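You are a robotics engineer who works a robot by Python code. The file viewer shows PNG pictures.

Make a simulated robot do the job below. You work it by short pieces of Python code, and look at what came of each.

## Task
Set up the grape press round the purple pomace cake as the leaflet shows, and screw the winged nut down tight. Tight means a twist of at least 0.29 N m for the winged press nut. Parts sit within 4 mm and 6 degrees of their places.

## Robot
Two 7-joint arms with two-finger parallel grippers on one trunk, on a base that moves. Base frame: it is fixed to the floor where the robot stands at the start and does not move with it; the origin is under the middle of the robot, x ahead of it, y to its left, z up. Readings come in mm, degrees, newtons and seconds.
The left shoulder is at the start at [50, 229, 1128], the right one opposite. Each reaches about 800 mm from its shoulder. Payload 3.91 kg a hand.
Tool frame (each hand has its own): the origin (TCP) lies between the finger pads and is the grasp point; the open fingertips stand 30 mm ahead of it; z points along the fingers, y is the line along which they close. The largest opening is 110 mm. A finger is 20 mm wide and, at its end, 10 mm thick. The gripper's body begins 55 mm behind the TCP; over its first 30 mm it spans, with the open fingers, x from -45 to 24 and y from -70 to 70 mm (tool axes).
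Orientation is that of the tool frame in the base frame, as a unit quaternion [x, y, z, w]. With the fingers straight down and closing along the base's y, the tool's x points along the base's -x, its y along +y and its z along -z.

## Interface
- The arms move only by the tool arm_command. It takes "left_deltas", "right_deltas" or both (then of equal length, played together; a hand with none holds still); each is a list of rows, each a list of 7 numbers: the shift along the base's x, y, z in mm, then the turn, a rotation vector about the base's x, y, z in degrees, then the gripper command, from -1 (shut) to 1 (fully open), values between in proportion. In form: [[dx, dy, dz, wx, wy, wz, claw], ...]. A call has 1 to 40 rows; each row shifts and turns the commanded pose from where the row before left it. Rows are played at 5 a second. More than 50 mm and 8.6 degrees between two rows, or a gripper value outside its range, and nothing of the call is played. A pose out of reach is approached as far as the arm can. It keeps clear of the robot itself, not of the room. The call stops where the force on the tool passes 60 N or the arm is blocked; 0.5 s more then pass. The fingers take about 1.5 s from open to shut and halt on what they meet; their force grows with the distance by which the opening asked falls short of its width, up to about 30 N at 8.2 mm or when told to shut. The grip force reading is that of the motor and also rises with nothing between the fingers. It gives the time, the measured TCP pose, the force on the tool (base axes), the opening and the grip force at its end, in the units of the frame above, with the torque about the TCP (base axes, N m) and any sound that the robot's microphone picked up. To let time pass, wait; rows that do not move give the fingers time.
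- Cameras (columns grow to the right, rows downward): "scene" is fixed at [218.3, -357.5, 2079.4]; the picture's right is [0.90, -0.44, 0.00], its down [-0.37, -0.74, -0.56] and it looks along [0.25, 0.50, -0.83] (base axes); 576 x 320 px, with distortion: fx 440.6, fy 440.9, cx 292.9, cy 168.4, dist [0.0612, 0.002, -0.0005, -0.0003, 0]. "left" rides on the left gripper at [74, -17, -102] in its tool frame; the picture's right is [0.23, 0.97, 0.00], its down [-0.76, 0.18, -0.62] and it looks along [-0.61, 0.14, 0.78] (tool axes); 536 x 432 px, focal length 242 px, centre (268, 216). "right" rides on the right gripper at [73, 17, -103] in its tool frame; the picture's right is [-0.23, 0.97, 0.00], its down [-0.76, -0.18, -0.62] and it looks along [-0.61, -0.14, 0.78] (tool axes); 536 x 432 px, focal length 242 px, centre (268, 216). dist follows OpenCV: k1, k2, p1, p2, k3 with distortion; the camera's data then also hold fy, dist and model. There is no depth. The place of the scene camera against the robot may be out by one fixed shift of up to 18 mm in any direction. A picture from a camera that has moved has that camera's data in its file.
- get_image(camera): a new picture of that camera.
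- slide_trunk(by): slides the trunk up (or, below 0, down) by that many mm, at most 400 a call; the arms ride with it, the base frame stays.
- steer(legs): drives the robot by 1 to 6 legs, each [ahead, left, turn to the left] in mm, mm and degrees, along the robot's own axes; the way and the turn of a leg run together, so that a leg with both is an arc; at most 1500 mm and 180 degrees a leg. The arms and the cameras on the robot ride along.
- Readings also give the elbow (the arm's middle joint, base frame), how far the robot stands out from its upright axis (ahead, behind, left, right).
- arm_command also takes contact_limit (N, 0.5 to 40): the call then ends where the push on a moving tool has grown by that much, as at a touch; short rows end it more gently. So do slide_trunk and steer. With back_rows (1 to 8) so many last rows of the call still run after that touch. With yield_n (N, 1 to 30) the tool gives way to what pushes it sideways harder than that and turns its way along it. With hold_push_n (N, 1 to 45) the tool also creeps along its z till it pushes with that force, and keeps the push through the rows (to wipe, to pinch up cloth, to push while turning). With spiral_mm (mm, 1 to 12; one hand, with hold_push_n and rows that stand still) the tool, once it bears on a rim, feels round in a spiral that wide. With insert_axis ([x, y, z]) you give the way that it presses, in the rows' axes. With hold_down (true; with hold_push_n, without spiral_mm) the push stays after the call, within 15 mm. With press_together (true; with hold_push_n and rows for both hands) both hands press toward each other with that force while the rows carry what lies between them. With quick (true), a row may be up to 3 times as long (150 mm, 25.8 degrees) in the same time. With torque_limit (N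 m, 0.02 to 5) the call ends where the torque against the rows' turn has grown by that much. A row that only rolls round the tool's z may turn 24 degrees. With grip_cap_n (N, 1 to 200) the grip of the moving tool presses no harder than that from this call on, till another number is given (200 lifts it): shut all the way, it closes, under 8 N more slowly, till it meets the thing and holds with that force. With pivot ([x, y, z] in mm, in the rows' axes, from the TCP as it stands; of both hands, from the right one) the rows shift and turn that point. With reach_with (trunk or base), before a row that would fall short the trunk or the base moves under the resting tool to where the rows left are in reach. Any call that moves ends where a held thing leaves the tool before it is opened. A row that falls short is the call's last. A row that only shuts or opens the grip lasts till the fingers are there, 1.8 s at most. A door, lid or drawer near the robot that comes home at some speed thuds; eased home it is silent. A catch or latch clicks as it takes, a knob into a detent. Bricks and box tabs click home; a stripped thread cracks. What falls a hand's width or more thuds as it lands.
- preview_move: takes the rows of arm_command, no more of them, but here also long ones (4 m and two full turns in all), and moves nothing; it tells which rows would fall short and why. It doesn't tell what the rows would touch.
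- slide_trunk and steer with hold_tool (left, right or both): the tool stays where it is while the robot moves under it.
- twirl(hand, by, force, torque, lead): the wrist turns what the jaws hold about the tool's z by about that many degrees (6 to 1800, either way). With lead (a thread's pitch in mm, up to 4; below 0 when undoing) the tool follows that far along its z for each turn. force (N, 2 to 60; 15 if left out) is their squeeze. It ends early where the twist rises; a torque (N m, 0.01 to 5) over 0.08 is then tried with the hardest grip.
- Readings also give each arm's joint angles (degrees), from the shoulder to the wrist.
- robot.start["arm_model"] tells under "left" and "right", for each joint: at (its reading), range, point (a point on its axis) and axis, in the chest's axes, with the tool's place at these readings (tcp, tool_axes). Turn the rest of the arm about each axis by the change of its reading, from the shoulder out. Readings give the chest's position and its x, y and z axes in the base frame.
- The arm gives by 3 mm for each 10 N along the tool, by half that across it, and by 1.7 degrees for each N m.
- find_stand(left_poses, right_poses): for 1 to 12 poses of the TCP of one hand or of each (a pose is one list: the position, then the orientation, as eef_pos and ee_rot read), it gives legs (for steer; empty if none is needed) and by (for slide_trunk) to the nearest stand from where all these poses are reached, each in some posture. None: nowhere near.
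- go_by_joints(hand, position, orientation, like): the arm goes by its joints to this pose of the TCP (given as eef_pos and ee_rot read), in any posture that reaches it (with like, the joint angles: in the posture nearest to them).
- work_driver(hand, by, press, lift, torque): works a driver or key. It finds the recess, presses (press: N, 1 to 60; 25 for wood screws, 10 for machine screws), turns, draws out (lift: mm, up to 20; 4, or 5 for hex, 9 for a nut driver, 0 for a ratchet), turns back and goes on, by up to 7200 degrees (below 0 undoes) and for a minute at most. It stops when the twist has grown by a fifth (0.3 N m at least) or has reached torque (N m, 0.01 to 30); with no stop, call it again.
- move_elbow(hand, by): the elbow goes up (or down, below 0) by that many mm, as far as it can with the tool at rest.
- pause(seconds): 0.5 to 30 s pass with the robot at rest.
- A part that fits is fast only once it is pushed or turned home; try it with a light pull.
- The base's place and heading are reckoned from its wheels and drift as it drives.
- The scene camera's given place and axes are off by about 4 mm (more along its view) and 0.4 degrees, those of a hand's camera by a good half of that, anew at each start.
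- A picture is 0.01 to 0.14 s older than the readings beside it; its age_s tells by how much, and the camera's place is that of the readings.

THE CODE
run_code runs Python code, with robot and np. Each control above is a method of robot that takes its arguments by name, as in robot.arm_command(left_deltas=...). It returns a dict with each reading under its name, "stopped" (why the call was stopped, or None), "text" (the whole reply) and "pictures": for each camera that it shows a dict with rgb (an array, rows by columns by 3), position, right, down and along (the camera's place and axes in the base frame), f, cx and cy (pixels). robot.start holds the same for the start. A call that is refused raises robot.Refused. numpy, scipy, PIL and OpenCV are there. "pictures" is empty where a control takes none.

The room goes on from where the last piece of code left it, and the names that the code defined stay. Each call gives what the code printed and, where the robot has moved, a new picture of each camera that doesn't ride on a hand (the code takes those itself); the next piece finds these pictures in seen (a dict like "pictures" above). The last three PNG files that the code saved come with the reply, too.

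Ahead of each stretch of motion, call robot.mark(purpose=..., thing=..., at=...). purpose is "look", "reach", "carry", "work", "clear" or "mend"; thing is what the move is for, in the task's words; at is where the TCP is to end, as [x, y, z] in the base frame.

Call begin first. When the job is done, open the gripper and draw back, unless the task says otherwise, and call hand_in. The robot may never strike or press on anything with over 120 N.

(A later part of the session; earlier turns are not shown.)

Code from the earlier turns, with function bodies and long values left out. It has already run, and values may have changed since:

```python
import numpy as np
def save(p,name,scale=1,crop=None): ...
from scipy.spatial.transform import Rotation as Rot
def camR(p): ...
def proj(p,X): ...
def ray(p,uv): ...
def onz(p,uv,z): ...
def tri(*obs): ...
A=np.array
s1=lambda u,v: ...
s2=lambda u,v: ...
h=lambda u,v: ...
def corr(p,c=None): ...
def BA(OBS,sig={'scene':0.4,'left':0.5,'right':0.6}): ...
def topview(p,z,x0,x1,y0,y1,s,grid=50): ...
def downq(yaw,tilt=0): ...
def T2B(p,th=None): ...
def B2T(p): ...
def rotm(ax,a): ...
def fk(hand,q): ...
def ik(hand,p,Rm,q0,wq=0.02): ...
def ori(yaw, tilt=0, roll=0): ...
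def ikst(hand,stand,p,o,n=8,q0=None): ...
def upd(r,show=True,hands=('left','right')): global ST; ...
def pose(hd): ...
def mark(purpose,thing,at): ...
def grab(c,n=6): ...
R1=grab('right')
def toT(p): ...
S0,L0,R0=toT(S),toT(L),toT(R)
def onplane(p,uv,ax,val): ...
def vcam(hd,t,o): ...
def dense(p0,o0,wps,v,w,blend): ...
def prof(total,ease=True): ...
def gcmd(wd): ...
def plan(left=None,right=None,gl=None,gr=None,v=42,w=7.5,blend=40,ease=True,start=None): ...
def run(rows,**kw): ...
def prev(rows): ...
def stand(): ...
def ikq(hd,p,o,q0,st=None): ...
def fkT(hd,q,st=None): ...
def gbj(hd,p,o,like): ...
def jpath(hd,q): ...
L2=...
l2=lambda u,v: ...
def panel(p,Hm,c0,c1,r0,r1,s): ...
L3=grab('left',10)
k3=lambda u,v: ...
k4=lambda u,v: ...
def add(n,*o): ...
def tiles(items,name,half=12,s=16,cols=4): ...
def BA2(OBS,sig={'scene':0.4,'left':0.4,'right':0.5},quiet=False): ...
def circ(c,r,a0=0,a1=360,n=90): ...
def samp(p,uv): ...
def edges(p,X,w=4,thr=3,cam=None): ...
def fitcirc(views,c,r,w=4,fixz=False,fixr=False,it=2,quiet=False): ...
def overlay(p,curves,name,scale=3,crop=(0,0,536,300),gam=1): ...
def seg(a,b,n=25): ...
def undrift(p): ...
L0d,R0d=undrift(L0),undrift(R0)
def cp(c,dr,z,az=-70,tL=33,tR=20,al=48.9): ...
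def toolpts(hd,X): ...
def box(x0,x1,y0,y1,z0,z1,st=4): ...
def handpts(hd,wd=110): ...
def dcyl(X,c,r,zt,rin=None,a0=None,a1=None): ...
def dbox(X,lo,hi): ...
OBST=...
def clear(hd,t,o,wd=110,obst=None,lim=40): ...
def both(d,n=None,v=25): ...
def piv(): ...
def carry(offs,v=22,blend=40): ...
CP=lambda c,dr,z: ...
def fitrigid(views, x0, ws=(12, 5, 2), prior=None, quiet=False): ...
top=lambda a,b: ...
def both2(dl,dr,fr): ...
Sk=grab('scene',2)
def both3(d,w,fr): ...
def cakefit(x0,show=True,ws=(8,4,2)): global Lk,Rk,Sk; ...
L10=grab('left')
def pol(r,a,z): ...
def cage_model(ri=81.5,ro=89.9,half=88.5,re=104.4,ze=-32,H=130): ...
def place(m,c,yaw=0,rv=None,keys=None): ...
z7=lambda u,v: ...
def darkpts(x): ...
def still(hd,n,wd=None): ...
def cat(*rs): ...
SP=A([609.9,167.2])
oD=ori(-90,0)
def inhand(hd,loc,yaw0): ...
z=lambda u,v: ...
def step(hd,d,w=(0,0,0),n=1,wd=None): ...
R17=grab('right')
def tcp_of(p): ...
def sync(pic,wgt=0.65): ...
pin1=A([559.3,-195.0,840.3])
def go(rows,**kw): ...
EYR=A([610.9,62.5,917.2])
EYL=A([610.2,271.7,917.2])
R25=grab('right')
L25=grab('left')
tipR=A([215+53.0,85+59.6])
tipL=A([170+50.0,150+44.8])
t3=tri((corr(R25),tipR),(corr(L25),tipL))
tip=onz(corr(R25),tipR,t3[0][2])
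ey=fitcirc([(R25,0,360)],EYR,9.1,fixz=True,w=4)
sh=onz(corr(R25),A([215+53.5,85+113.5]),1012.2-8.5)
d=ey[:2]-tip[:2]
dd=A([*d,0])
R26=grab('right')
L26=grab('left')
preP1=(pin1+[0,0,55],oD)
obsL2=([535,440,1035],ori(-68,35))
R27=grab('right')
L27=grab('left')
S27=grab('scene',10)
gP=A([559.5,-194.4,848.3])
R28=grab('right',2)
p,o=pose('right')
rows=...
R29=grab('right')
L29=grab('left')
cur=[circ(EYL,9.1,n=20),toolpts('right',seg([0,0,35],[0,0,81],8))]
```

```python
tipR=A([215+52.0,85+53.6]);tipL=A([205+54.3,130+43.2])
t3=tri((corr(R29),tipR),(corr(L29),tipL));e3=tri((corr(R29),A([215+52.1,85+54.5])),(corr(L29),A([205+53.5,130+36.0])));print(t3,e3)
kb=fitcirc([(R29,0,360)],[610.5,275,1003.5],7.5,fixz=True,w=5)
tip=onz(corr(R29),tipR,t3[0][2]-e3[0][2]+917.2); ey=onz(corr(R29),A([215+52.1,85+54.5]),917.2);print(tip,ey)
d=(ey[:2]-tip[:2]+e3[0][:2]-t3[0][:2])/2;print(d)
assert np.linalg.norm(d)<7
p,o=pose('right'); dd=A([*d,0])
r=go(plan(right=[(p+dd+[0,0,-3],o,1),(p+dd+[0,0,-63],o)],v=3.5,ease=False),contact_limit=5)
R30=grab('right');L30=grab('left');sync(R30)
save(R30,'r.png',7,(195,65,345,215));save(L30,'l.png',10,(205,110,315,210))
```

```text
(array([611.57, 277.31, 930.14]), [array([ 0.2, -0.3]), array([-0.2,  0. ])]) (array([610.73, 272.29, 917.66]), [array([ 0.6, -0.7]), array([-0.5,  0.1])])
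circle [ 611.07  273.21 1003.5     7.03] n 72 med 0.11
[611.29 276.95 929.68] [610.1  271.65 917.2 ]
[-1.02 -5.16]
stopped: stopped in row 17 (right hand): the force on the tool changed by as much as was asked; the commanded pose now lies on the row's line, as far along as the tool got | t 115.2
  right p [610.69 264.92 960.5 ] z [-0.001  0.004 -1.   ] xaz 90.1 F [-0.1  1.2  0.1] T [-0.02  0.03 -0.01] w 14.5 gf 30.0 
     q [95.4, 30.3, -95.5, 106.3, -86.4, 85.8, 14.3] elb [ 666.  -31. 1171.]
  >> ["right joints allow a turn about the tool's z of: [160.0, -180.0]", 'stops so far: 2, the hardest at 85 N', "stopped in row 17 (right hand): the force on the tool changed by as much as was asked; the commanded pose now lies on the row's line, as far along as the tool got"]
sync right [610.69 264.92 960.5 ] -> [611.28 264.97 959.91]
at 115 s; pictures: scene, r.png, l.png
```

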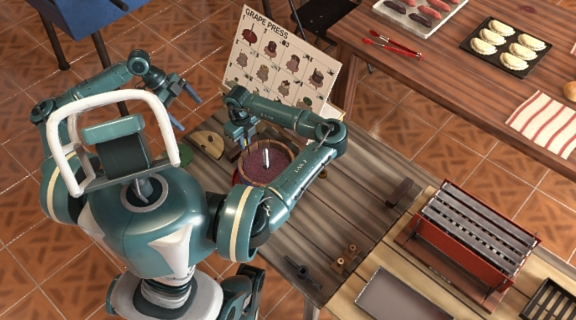

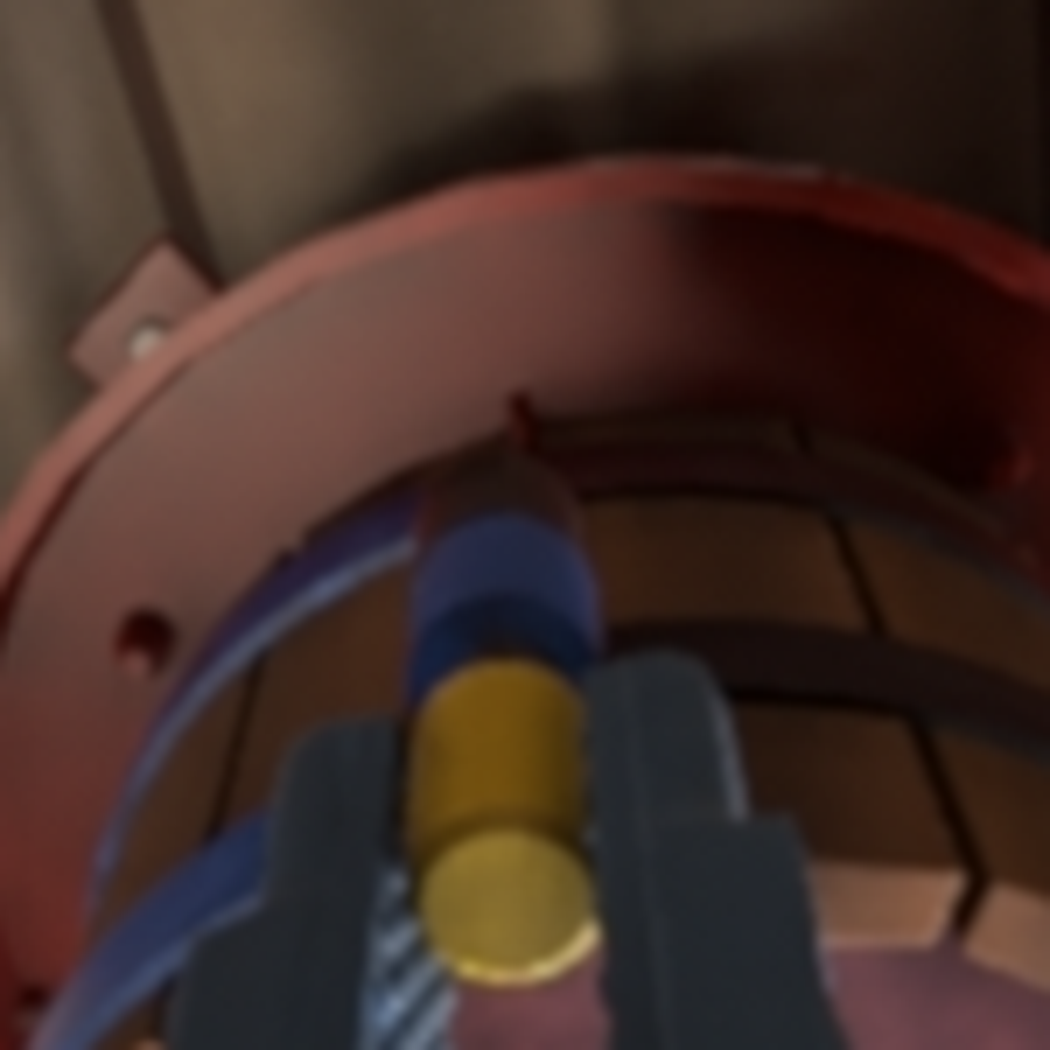

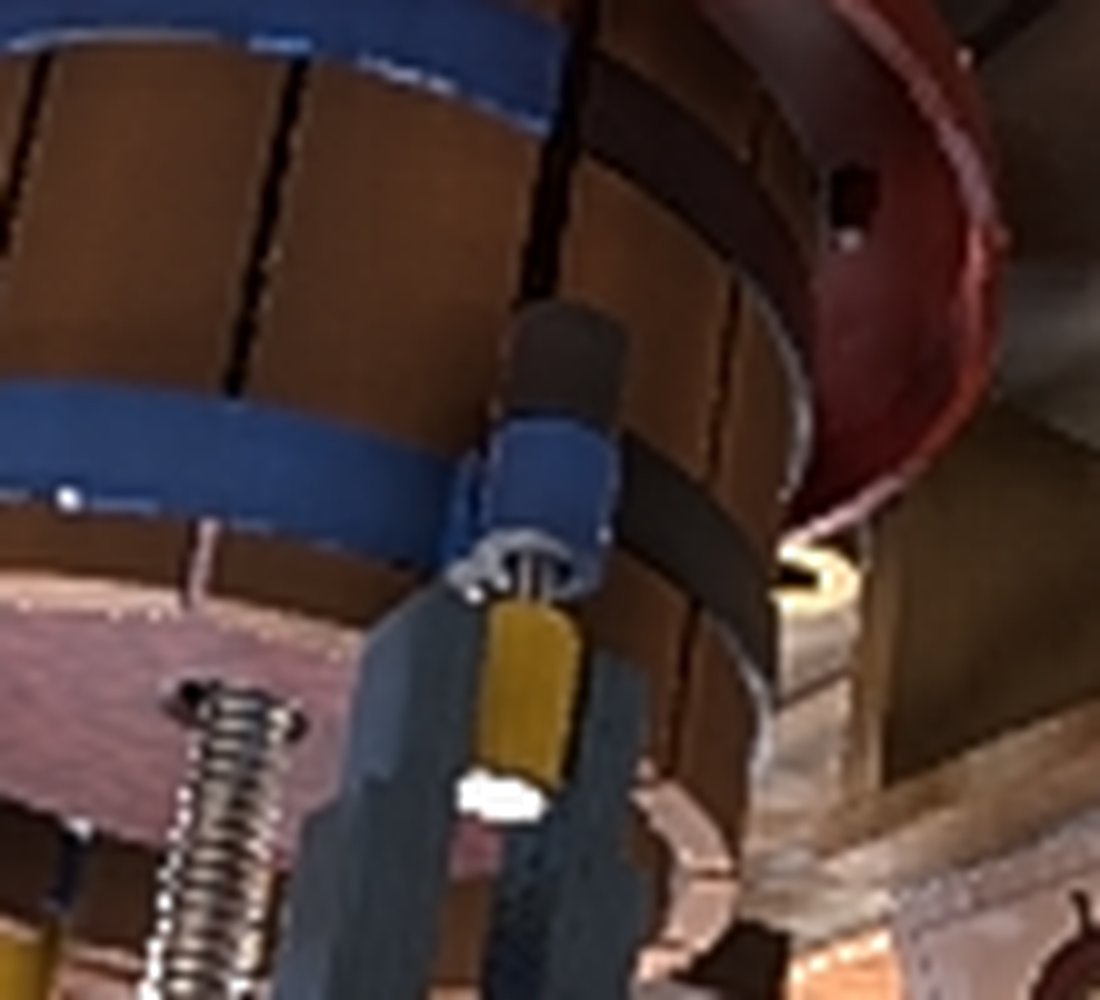

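```python
mark('work','cage pin',[610.7,270,952])
r=go(cat(step('right',[-0.4,4.8,0.5],[-2,0,0],n=2),step('right',[0,0.3,-11],n=5)),contact_limit=5)
R31=grab('right');L31=grab('left');sync(R31)
save(R31,'r.png',5,(195,65,345,215));save(L31,'l.png',8,(205,110,315,210))
```

```text
stopped: None | t 116.9
  right p [611.35 268.52 952.4 ] z [ 0.004 -0.031 -1.   ] xaz 90.3 F [ 0.6 -1.6  2.5] T [ 0.01  0.01 -0.02] w 14.5 gf 29.9 
     q [94.8, 28.1, -96.4, 104.2, -86.5, 86.7, 14.3] elb [ 666.  -21. 1166.]
  >> ["right joints allow a turn about the tool's z of: [160.0, -180.0]", 'stops so far: 2, the hardest at 85 N']
sync right [611.35 268.52 952.4 ] -> [610.45 269.51 951.93]
at 117 s; pictures: scene, r.png, l.png
```

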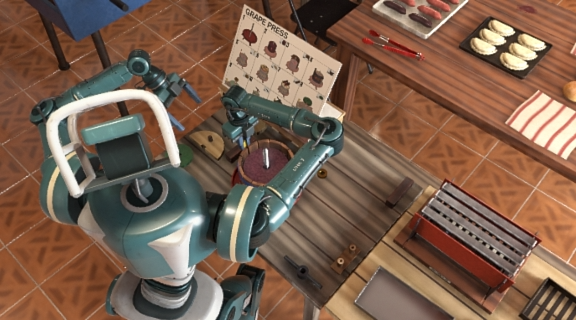

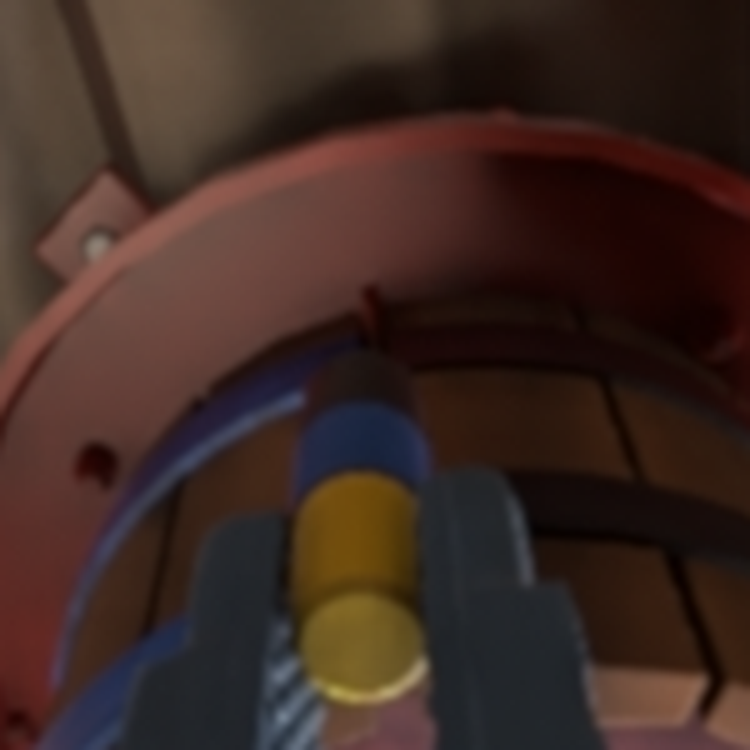

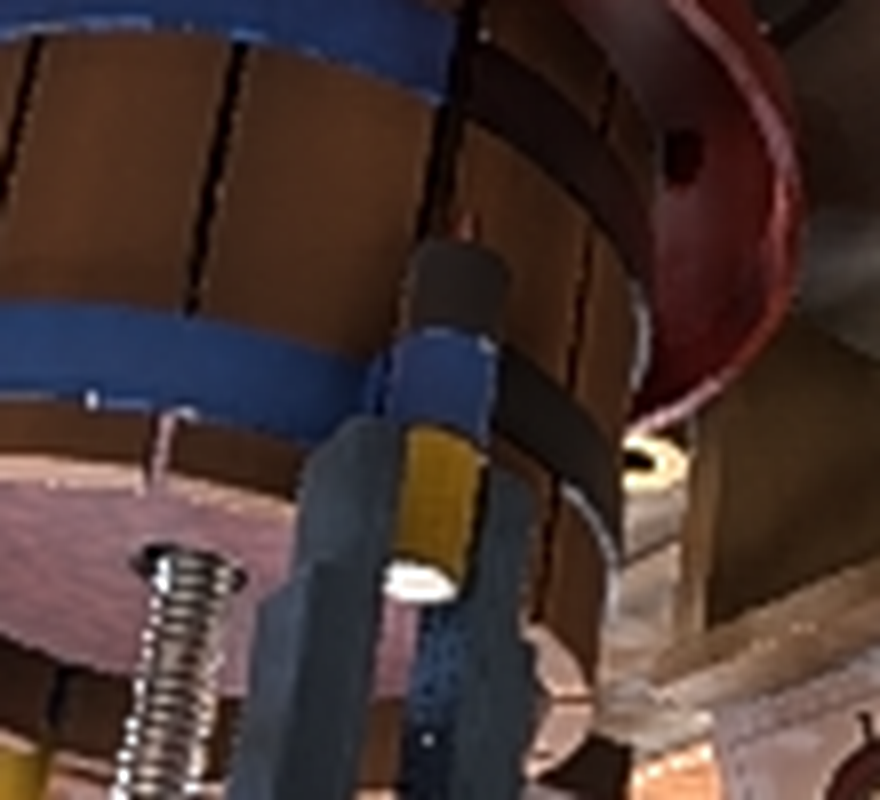

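```python
k1=tri((corr(L0d),(200+1068/5,90+371/5)),(corr(R1),k4(1267,700)),(corr(Sk),(200+70/7,80+403/7)));print('knob1',k1)
b2=[onz(corr(R17),k3(*uv),789.5) for uv in((1203,452),(1197,514),(1585,373),(1553,447))];print(np.round(b2,1),np.mean(b2,0))
mark('clear','cage pin',[615,275,1000])
go(still('right',1,34))
p,o=pose('right'); B2=np.mean(b2,0)
preB2=([B2[0]+20,B2[1],880],ori(0,0)); preH1=([k1[0][0],k1[0][1],880],ori(0,0))
rows=plan(right=[(p+[0,3,42],o,18),([680,235,1020],oD,45),([700,80,1020],ori(-65,0),60),([870,-150,950],ori(-10,0),50),preB2],left=[([570,460,980],ori(-25,12),50),preH1],gr=56,gl=44,v=34)
for t,oo in zip(*plan.tr['right']): assert not clear('right',t,oo,56,{'spindle':OBST['spindle']},20),t
mark('reach','half plate',k1[0]+[0,0,10])
go(rows)
L32=grab('left');R32=grab('right');S32=grab('scene');sync(L32);sync(R32)
save(L32,'l.png',3,(0,0,536,300));save(R32,'r.png',3,(0,0,536,300));save(L29,'l2.png',6,(280,0,536,210))
```

```text
knob1 (array([613.08, 466.56, 790.3 ]), [array([ 0. , -0.1]), array([-0.1, -0. ]), array([ 0. , -0.1])])
[[ 837.3 -173.2  789.5]
 [ 838.2 -199.8  789.5]
 [ 963.  -170.5  789.5]
 [ 963.4 -198.1  789.5]] [ 900.48 -185.42  789.5 ]
stopped: None | t 117.7
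  right p [610.85 269.69 950.2 ] z [ 0.003 -0.032 -0.999] xaz 90.2 F [-0.1  1.   0.5] T [-0.01  0.    0.02] w 33.6 gf 0.0 
     q [94.7, 28.2, -96.5, 104.3, -86.7, 86.5, 14.4] elb [ 666.  -23. 1167.]
  >> ["right joints allow a turn about the tool's z of: [160.0, -180.0]", 'stops so far: 2, the hardest at 85 N']
stopped: None | t 122.5
  left p [612.01 465.27 879.6 ] z [ 0.002 -0.002 -1.   ] xaz -179.9 F [ 0.4  0.3 -0.5] T [-0.02  0.02  0.  ] w 44.0 gf 0.1 
     q [74.3, 22.8, -80.3, 80.0, 75.3, -90.9, 27.2] elb [ 338.  585. 1071.]
  right p [ 919.   -187.03  879.5 ] z [ 0.002 -0.002 -1.   ] xaz 179.3 F [ 0.5  0.  -0.3] T [-0.02 -0.    0.01] w 55.5 gf 0.0 
     q [79.2, 63.3, -88.7, 41.5, -87.1, 80.8, -172.7] elb [ 620. -202. 1118.]
  >> ["left joints allow a turn about the tool's z of: [200.0, -160.0]", "right joints allow a turn about the tool's z of: [340.0, 0.0]", 'stops so far: 2, the hardest at 85 N']
sync left [612.01 465.27 879.6 ] -> [612.69 466.63 879.11]
sync right [ 919.   -187.03  879.5 ] -> [ 918.76 -187.69  879.55]
at 123 s; pictures: scene, l.png, r.png, l2.png
```

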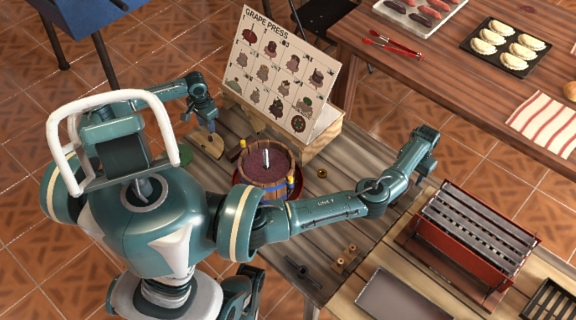

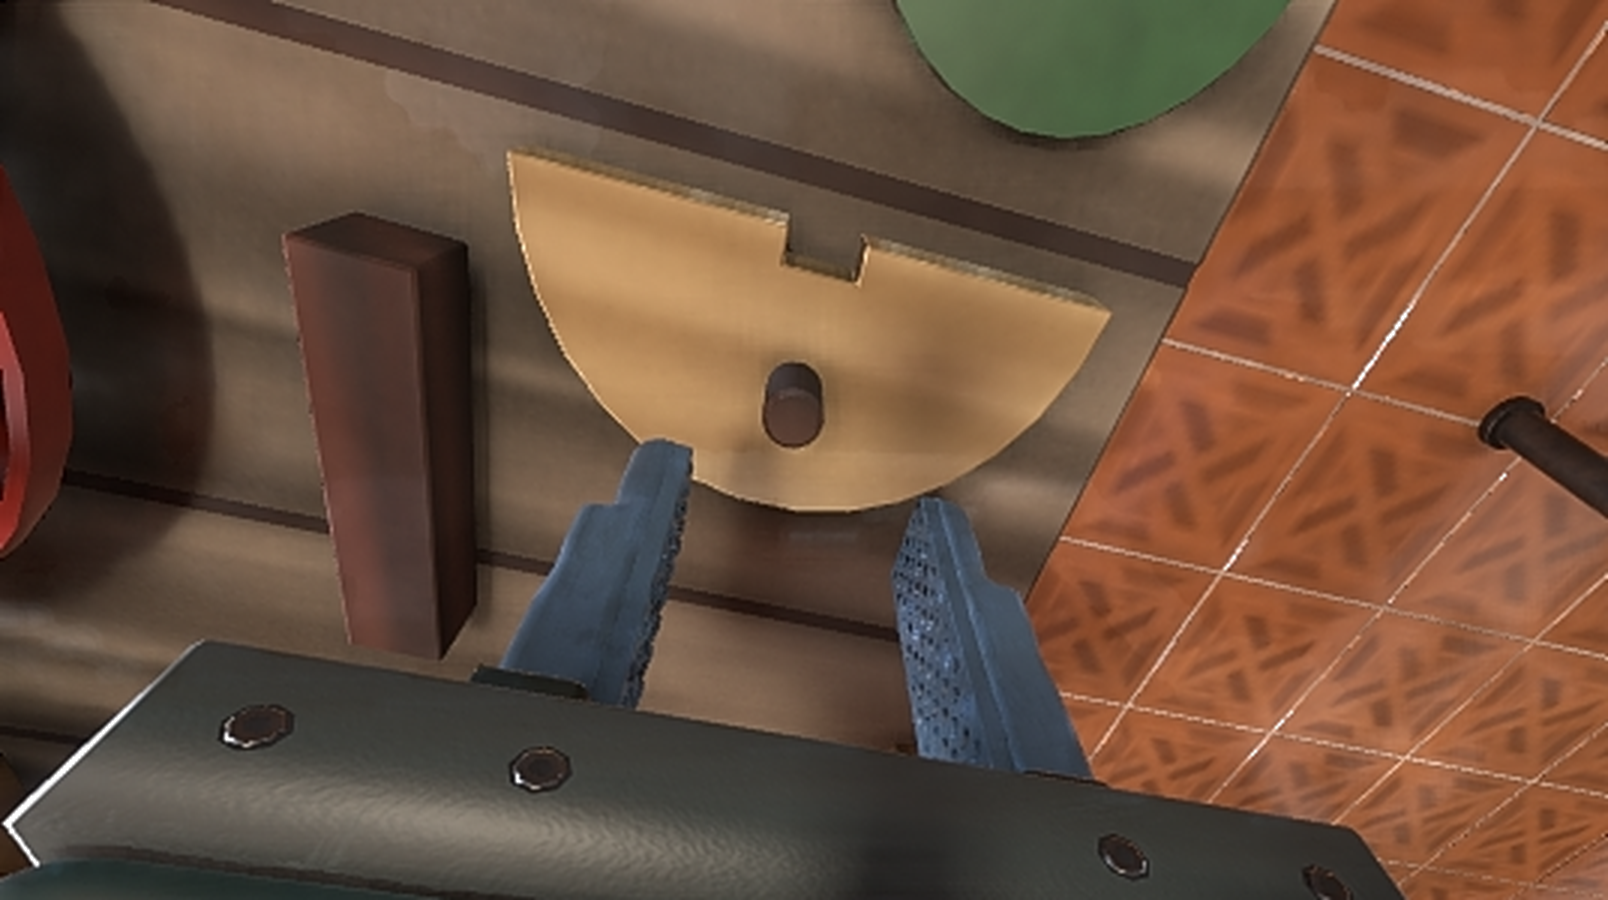

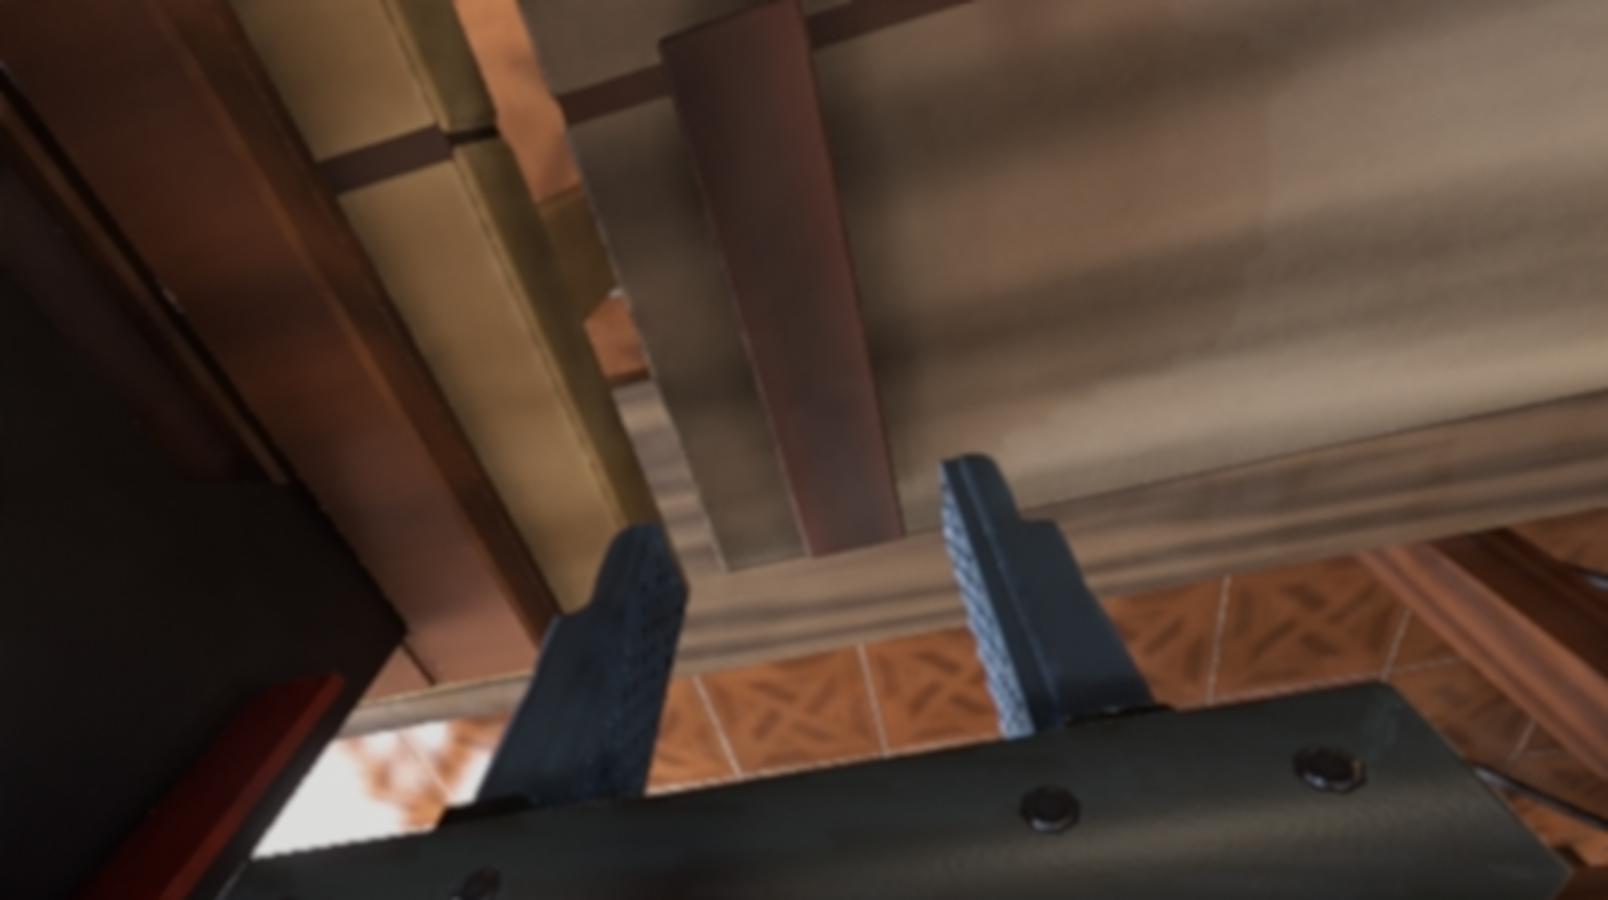

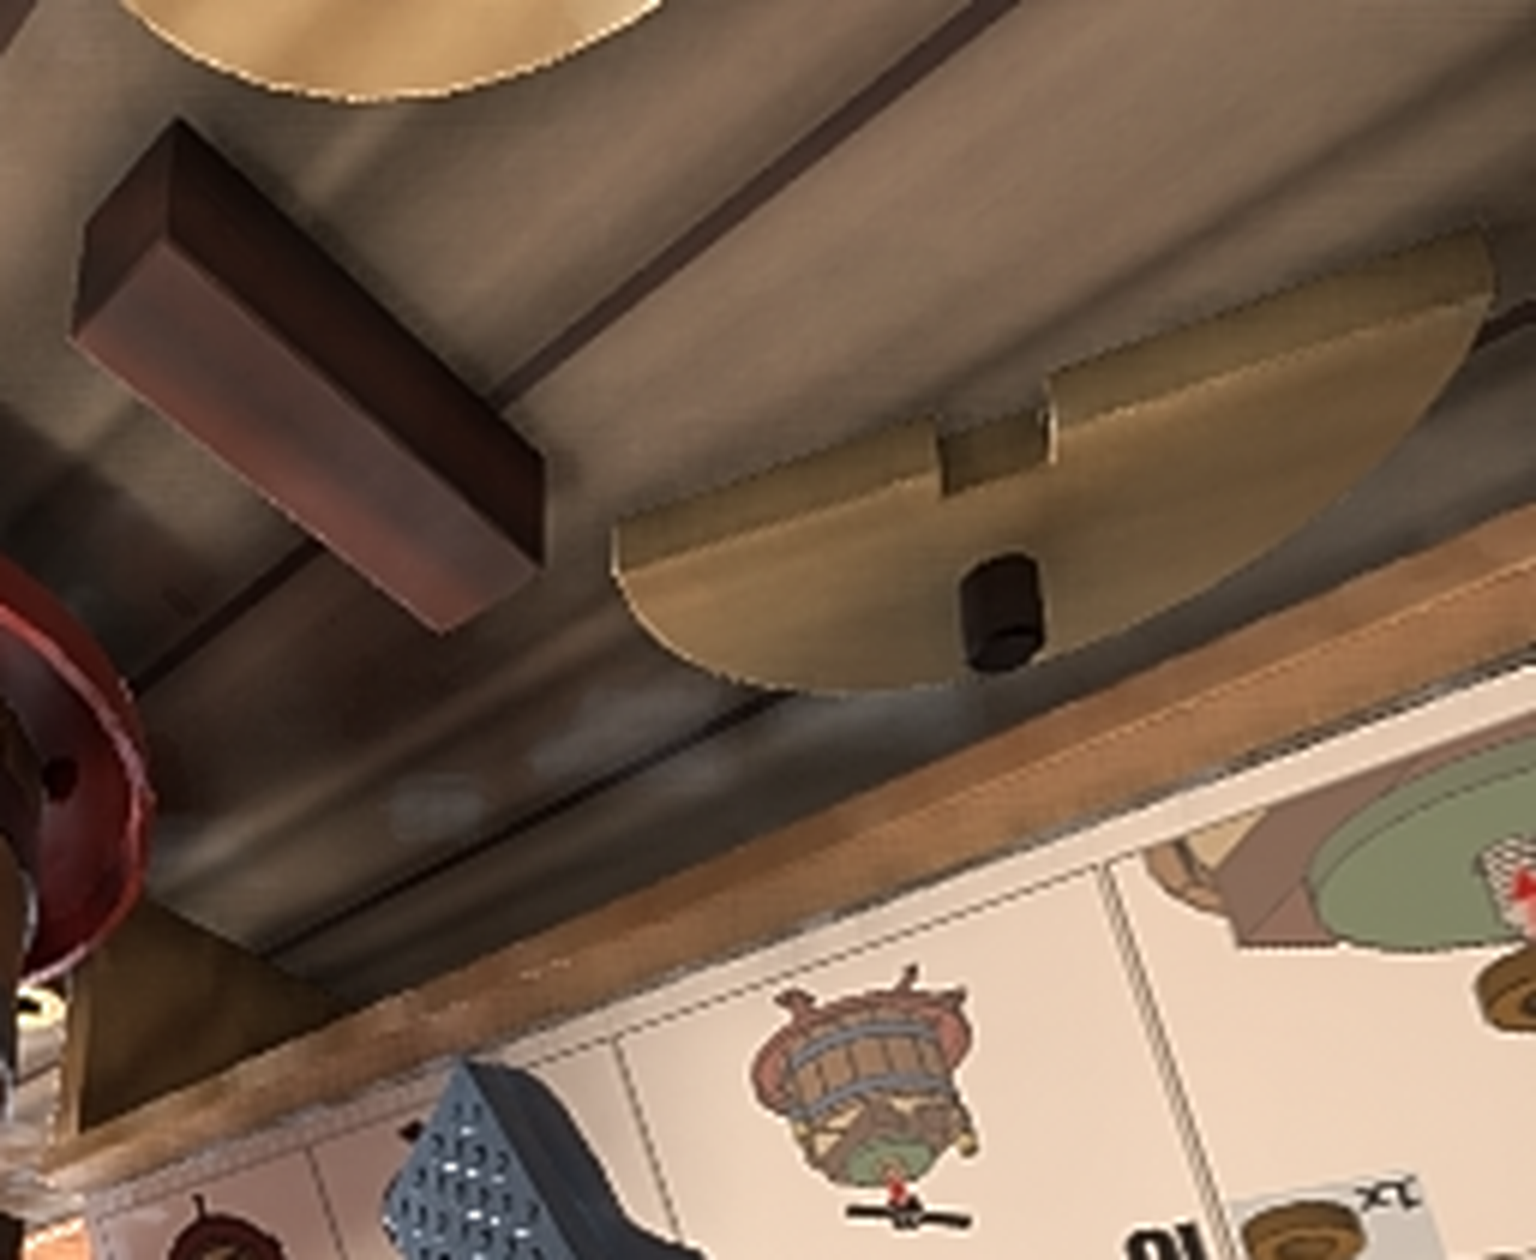

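```python
z6=lambda u,v:A([280+u/6,v/6]); c29,c32,c3,c10,c2=corr(L29),corr(L32),corr(L3),corr(L10),corr(L2); c0=corr(L0d); l5=lambda u,v:A([200+u/5,90+v/5])
print('blk top near-right',tri((c29,z6(72,338)),(c32,k3(283,237))))
print('blk top near-left',tri((c29,z6(166,238)),(c32,k3(415,268))))
print('blk top far-left',tri((c29,z6(545,568)),(c32,k3(442,660)),(c10,k3(1267,156))))
print('blk top far-right',tri((c29,z6(441,636)),(c32,k3(349,644)),(c10,k3(1193,210))))
print('blk bot near-left',tri((c29,z6(178,116)),(c32,k3(467,242))))
print('hp2 cornerR top',tri((c29,z6(616,572)),(c3,k3(1253,250)),(c10,k3(1307,168))))
print('hp2 cornerR bot',tri((c29,z6(614,530)),(c3,k3(1249,229)),(c10,k3(1301,145))))
print('hp2 cornerL top',tri((c29,z6(1495,288)),(c3,k3(1546,288))),onz(c29,z6(1495,288),771.5))
print('hp2 knob',tri((c29,z6(1005,648)),(c3,k3(1356,360)),(c2,l2(530,1122)),(c10,k3(1571,200))))
print('hp1 knob',tri((c32,k3(793,420)),(c0,l5(1068,371)),(corr(R1),k4(1267,700))))
for uv in((508,153),(1112,314),(786,224),(784,264),(858,283),(866,247)): print(uv,onz(c32,k3(*uv),771.5))
h1=fitcirc([(L32,-80,80)],[573,466,771.5],77,fixz=True,w=5); fitcirc([(L32,-80,80),(L29,-70,-25)],h1[:3],77,w=3)
print('shelf top corner R',tri((c3,k3(809,464)),(c10,k3(918,560)),(corr(S0),s1(272,245))))
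print('shelf top corner L',tri((c2,l2(58,905)),(c0,l5(1315,735))), 'bottom',onplane(c2,l2(55,940),0,755))
for uv in((1000,815),(1500,570)): print('top edge',onplane(c29,z6(*uv),0,755))
for uv in((1000,735),(1500,513)): print('lower edge',onplane(c29,z6(*uv),0,755))
print('leaflet corner',tri((c2,l2(120,855)),(c0,l5(1299,769))))
```

```text
blk top near-right (array([596.39, 346.91, 800.57]), [array([ 0., -0.]), array([-0., -0.])])
blk top near-left (array([594.97, 377.16, 806.04]), [array([-0.4,  0. ]), array([0.5, 0.6])])
blk top far-left (array([720.95, 368.05, 794.49]), [array([-0.3, -0.9]), array([-0.8,  0.4]), array([0.8, 0.3])])
blk top far-right (array([720.75, 338.82, 794.5 ]), [array([-0.2, -0.8]), array([-0.8,  0.4]), array([0.5, 0.3])])
blk bot near-left (array([595.86, 375.74, 771.33]), [array([-0.2, -0. ]), array([0.2, 0.3])])
hp2 cornerR top (array([755.23, 365.54, 773.74]), [array([0.5, 0. ]), array([ 0.1, -1. ]), array([-0.1,  1.1])])
hp2 cornerR bot (array([753.58, 365.31, 760.9 ]), [array([-0. , -0.1]), array([ 0. , -0.2]), array([0.2, 0.4])])
hp2 cornerL top (array([811.87, 508.78, 776.56]), [array([0.2, 0.3]), array([-0. , -0.3])]) [816.84 508.22 771.5 ]
hp2 knob (array([819.26, 422.81, 798.47]), [array([0.2, 0.2]), array([-0.4, -0.6]), array([ 0.6, -0. ]), array([-0.2,  0.9])])
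hp1 knob (array([613.37, 466.05, 791.3 ]), [array([ 0.9, -1.4]), array([-0. ,  0.2]), array([-0.2,  0.2])])
(508, 153) [573.79 386.29 771.5 ]
(1112, 314) [573.95 544.74 771.5 ]
(786, 224) [573.19 454.33 771.5 ]
(784, 264) [582.18 455.74 771.5 ]
(858, 283) [582.16 475.72 771.5 ]
(866, 247) [573.57 475.43 771.5 ]
circle [572.26 465.31 771.5   79.14] n 31 med 0.12
circle [572.25 465.26 772.66  78.58] n 37 med 0.13
shelf top corner R (array([755.26, 132.27, 875.26]), [array([-0.3, -1.6]), array([0.6, 1.1]), array([ 0. , -0.1])])
shelf top corner L (array([754.48, 559.65, 879.74]), [array([0.2, 0.4]), array([-0.3, -0.1])]) bottom [755.   558.32 869.35]
top edge [755.   441.15 886.83]
top edge [755.   507.81 878.8 ]
lower edge [755.   442.47 869.6 ]
lower edge [755.   509.12 868.88]
leaflet corner (array([761.51, 548.75, 892.23]), [array([-0., -0.]), array([0., 0.])])
at 123 s; pictures: none, as the robot has not moved
```

```python
kk=fitcirc([(L32,-80,80)],[612.5,465.6,795],7.5,fixz=True,w=3)
gH=A([612.3,465.4,807.5])
mark('reach','half plate',gH)
go(cat(plan(left=[(gH+[0,0,30],ori(0,0),8),(gH,ori(0,0))],v=16,gl=36),still('left',1),still('left',1,0)))
L33=grab('left',3);sync(L33)
PM={'arc':[circ([0,0,0],78.5,-89,89,60)],'edge':[seg([1,-78,0],[1,-11,0],15),seg([1,11,0],[1,78,0],15)],'notch':[seg([10,-9,0],[10,9,0],6)]}
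x,Tf=fitrigid([(L33,PM['edge'][0]),(L33,PM['edge'][1]),(L33,circ([0,0,0],78.5,-85,-35,15)),(L33,circ([0,0,0],78.5,35,85,15))],[572.2,465.3,773,0,0,0],(6,3,2),prior=[20,20,.3,.1,.1,20])
p,o=pose('left'); HP_loc=o.inv().apply(x[:3]-p); HP_rot=o.inv()*Rot.from_rotvec(np.radians(x[3:]));print(HP_loc)
oT=Rot.from_euler('z',180,degrees=True)*HP_rot.inv(); tH=A([*SP,906.4+13.5])-oT.apply(HP_loc)+[0.4,0,0];print(tH)
mark('carry','half plate',tH)
rows=plan(left=[(p+[0,0,50],o,25),([585,440,960],ori(-60,0),60),([545,320,1015],ori(-140,0),60),([548,200,1010],oT,30),(tH+[-2,0,38],oT)],v=30); 
pl=np.vstack([circ([0,0,z],r,-89,89,40) for z in(0,-13.5) for r in(20,40,60,78.5)]+PM['edge'])
OB2={'spindle':OBST['spindle'],'cage':lambda X:dcyl(X,SP,93,929,81),'pinL':lambda X:dcyl(X,EYL[:2],9,945),'pinR':lambda X:dcyl(X,EYR[:2],9,945),'tray':OBST['tray'],
 'blk1':lambda X:dbox(X,[595,338,759],[723,372,795]),'shelf':lambda X:min(dbox(X,[755,131,868],[1000,561,881]),dbox(X,[757,544,759],[1000,561,881])),'table':lambda X:X[:,2].min()-759.5,
 'leaf':lambda X:np.where((X[:,2]>875)&(X[:,1]>120)&(X[:,1]<570),((762-X[:,0])*.87+(X[:,2]-890)*.49),999).min()}
for t,oo in zip(*plan.tr['left']):
    X=t+oo.apply(HP_loc+HP_rot.apply(pl)); print(t.round(),{k:round(f(X)) for k,f in OB2.items() if f(X)<25})
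prev(rows)
```

```text
circle [613.01 465.28 795.     8.06] n 32 med 0.01
stopped: None | t 125.0
  left p [612.4 464.9 808.9] z [-0.002 -0.002 -1.   ] xaz 179.9 F [0.1 0.4 0.7] T [0.01 0.02 0.04] w 14.8 gf 30.5 
     q [67.9, 20.9, -82.6, 74.8, 70.4, -84.0, 24.8] elb [ 332.  574. 1037.]
  >> ["left joints allow a turn about the tool's z of: [200.0, -150.0]", 'stops so far: 2, the hardest at 85 N']
sync left [612.4 464.9 808.9] -> [612.21 464.59 808.14]
pose [571.17 463.85 774.53  -0.    -0.01   0.13] n 60 med px 0.15
[40.96 -0.74 33.71]
[569.26 166.55 953.51]
[612. 465. 808.] {'blk1': 16, 'table': 2}
[612. 465. 820.] {'blk1': 16, 'table': 13}
[612. 464. 843.] {'blk1': 16}
[610. 462. 863.] {}
[606. 459. 881.] {}
[603. 456. 893.] {}
[599. 453. 906.] {}
[596. 450. 917.] {}
[593. 446. 928.] {}
[590. 441. 938.] {}
[586. 435. 947.] {}
[583. 428. 956.] {}
[579. 420. 964.] {}
[576. 410. 971.] {}
[572. 400. 978.] {}
[568. 389. 983.] {}
[564. 378. 988.] {}
[560. 365. 994.] {}
[ 556.  351. 1000.] {}
[ 553.  337. 1004.] {'pinL': 22}
[ 550.  322. 1008.] {'pinL': 16}
[ 548.  307. 1010.] {'pinL': 18}
[ 547.  292. 1012.] {'pinL': 20}
[ 546.  276. 1013.] {'pinL': 22}
[ 546.  260. 1013.] {'spindle': 24}
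[ 547.  238. 1012.] {'spindle': 0}
[ 548.  213. 1010.] {'spindle': 9}
[ 554.  190. 1004.] {'spindle': 7, 'pinL': 14}
[563. 174. 996.] {'spindle': 0, 'cage': 20, 'pinL': 11}
[567. 167. 992.] {'spindle': 3, 'cage': 15, 'pinL': 17, 'pinR': 18}
29 rows; every row is in reach
at 125 s; pictures: scene
```

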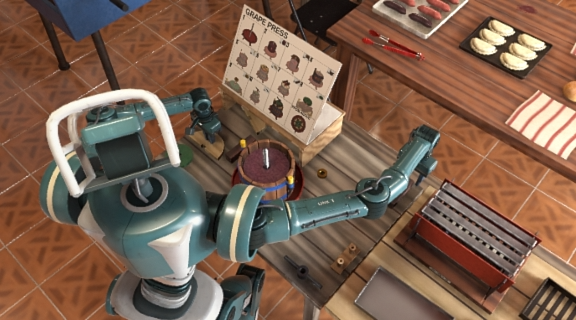

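```python
def check(hd,loc=None,wd=20,obs=None,lim=25,skip=0):
    obs=obs or OB2; mn={}
    for t,oo in list(zip(*plan.tr[hd]))[skip:]:
        c=clear(hd,t,oo,wd,obs,lim)
        if loc is not None:
            X=t+oo.apply(loc); c.update({'load-'+k:round(f(X)) for k,f in obs.items() if f(X)<lim})
        for k,v in c.items():
            if v<mn.get(k,(999,))[0]: mn[k]=(v,t.round().tolist())
    print(mn); return mn
HP_loc=A([40.6,-0.4,34.2]); tH=A([*SP,906.4+13.5])-oT.apply(HP_loc)
rows=plan(left=[(p+[-5,5,60],o,25),([570,440,975],ori(-70,0),60),([528,320,1015],ori(-155,0),60),([532,185,1008],oT,22),(tH+[-13,0,40],oT)],v=30)
m=check('left',HP_loc+HP_rot.apply(pl),skip=2)
assert min(v[0] for v in m.values())>=6
go(rows)
L34=grab('left');S34=grab('scene');sync(L34)
p,o=pose('left'); cur=[p+o.apply(HP_loc+HP_rot.apply(X)) for k in PM for X in PM[k]]+[circ([*SP,928.8],90.2),circ([*SP,1002.6],5,n=16),circ([*SP,960],8,n=16)]
overlay(L34,cur,'l.png',3)
```

```text
{'load-blk1': (20, [609.0, 467.0, 843.0]), 'load-pinL': (17, [534.0, 322.0, 1009.0]), 'load-spindle': (10, [556.0, 167.0, 994.0]), 'load-cage': (17, [556.0, 167.0, 994.0]), 'load-pinR': (21, [556.0, 167.0, 994.0])}
stopped: None | t 131.6
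  left p [555.48 166.5  994.3 ] z [ 0.007 -0.007 -1.   ] xaz -0.0 F [ 1.  -0.5 -1.3] T [0.01 0.02 0.01] w 14.8 gf 30.2 
     q [90.0, -9.7, -83.0, 89.5, 89.8, -96.5, -109.7] elb [ 434.  443. 1146.]
  >> ["left joints allow a turn about the tool's z of: [60.0, -280.0]", 'stops so far: 2, the hardest at 85 N']
sync left [555.48 166.5  994.3 ] -> [556.1  166.91 993.44]
at 132 s; pictures: scene, l.png
```

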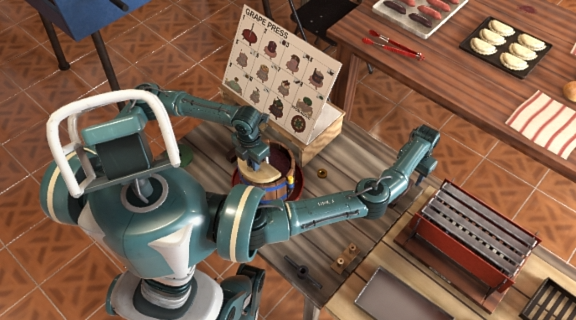

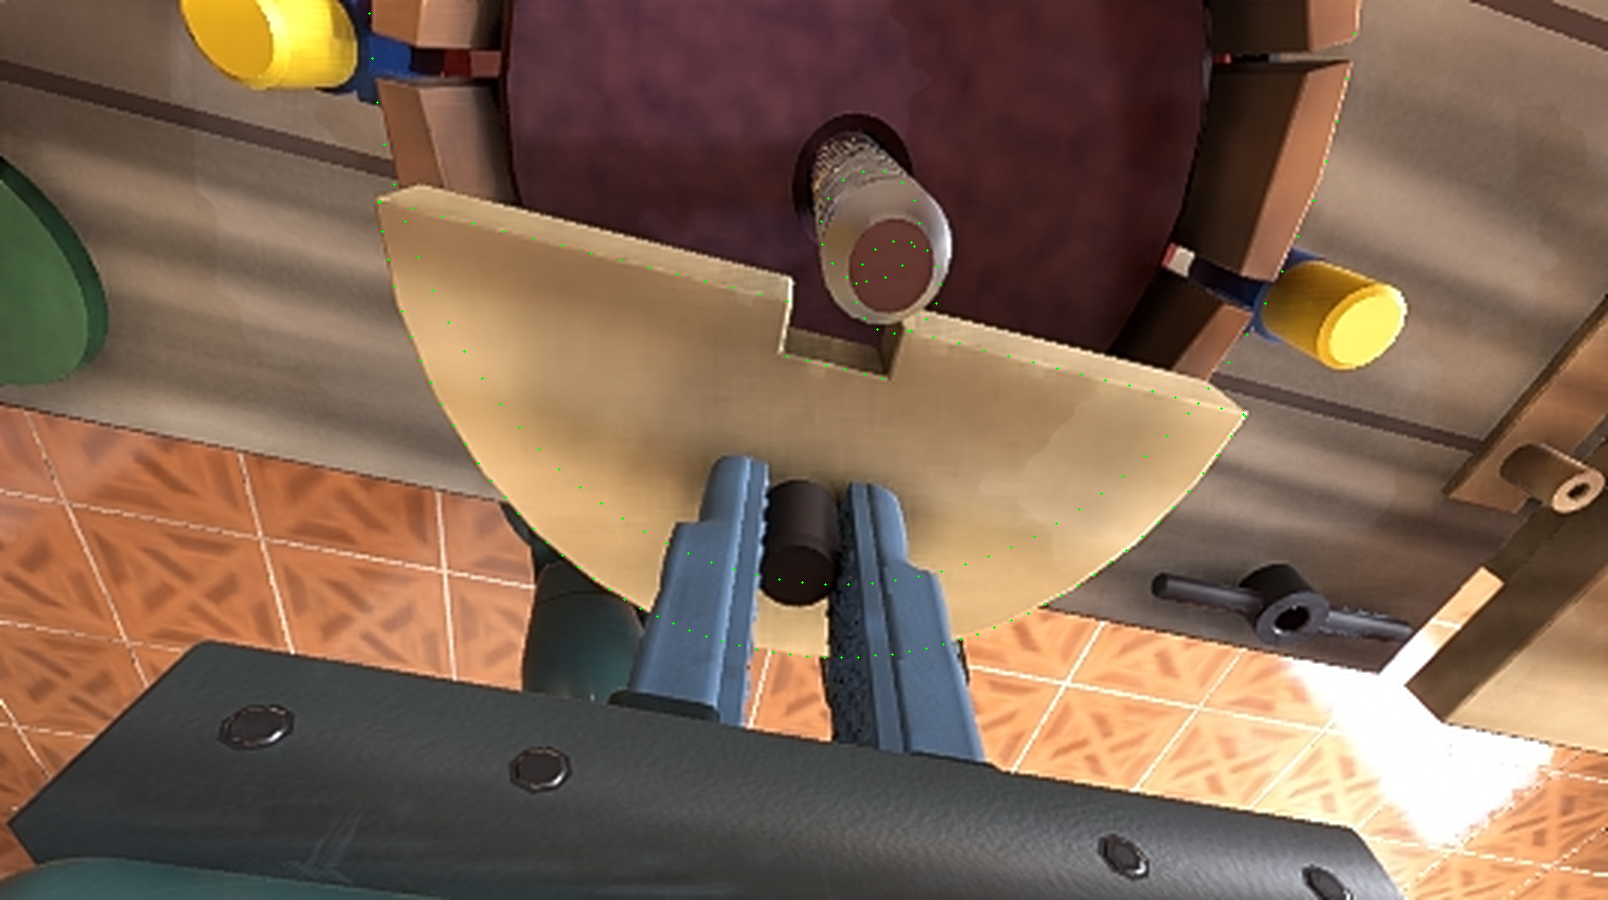

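```python
p,o=pose('left'); c0_=p+o.apply(HP_loc); R180=Rot.from_euler('z',180,degrees=True)
rv=np.degrees((o*HP_rot*R180.inv()).as_rotvec())
x,Tf=fitrigid([(L34,R180.apply(X)) for X in(PM['edge'][0],PM['edge'][1],circ([0,0,0],78.5,-85,-35,15),circ([0,0,0],78.5,35,85,15))],[*c0_,*rv],(2,1.5),prior=[20,20,1,.3,.3,20])
sp=fitcirc([(L34,0,360)],[*SP,1002.6],5,fixz=True,w=3)
cg=fitcirc([(L34,80,105),(L34,-110,-62)],[*SP,928.8],90,fixz=True,w=3)
print([onz(corr(L34),k3(*uv),928.8).round(1) for uv in((420,49),(419,83),(1217,270),(1209,292),(1305,57))])
d=A([*(sp[:2]-x[:2]),0])+[0.3,0,0];print(d)
oN=Rot.from_rotvec(-np.radians(x[3:]))*o
r=go(plan(left=[(p+d+[0,0,-8],oN,3),(p+d+[0,0,-43],oN)],v=4.5,ease=False),contact_limit=5)
L35=grab('left');sync(L35);save(L35,'l.png',3,(0,0,536,300))
```

```text
pose [596.7  166.99 959.41  -0.5   -0.29   0.06] n 59 med px 0.17
circle [ 610.75  167.8  1002.6     5.19] n 50 med 0.27
circle [611.86 167.53 928.8   89.53] n 15 med 0.28
[array([614.8, 249. , 928.8]), array([609.8, 249.6, 928.8]), array([615. ,  90.9, 928.8]), array([610.8,  90.1, 928.8]), array([649.3,  95.1, 928.8])]
[14.35  0.81  0.  ]
stopped: stopped in row 12 (left hand): the force on the tool changed by as much as was asked; the commanded pose now lies on the row's line, as far along as the tool got | t 134.7
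  left p [571.15 166.99 957.1 ] z [ 0.002 -0.    -1.   ] xaz -0.0 F [-0.4 -0.5  0.1] T [ 0.05 -0.07 -0.03] w 14.8 gf 29.7 
     q [87.3, -10.6, -87.3, 85.8, 87.0, -93.0, -112.6] elb [ 438.  438. 1130.]
  >> ["left joints allow a turn about the tool's z of: [50.0, -290.0]", 'stops so far: 2, the hardest at 85 N', "stopped in row 12 (left hand): the force on the tool changed by as much as was asked; the commanded pose now lies on the row's line, as far along as the tool got"]
sync left [571.15 166.99 957.1 ] -> [572.   167.36 956.6 ]
at 135 s; pictures: scene, l.png
```

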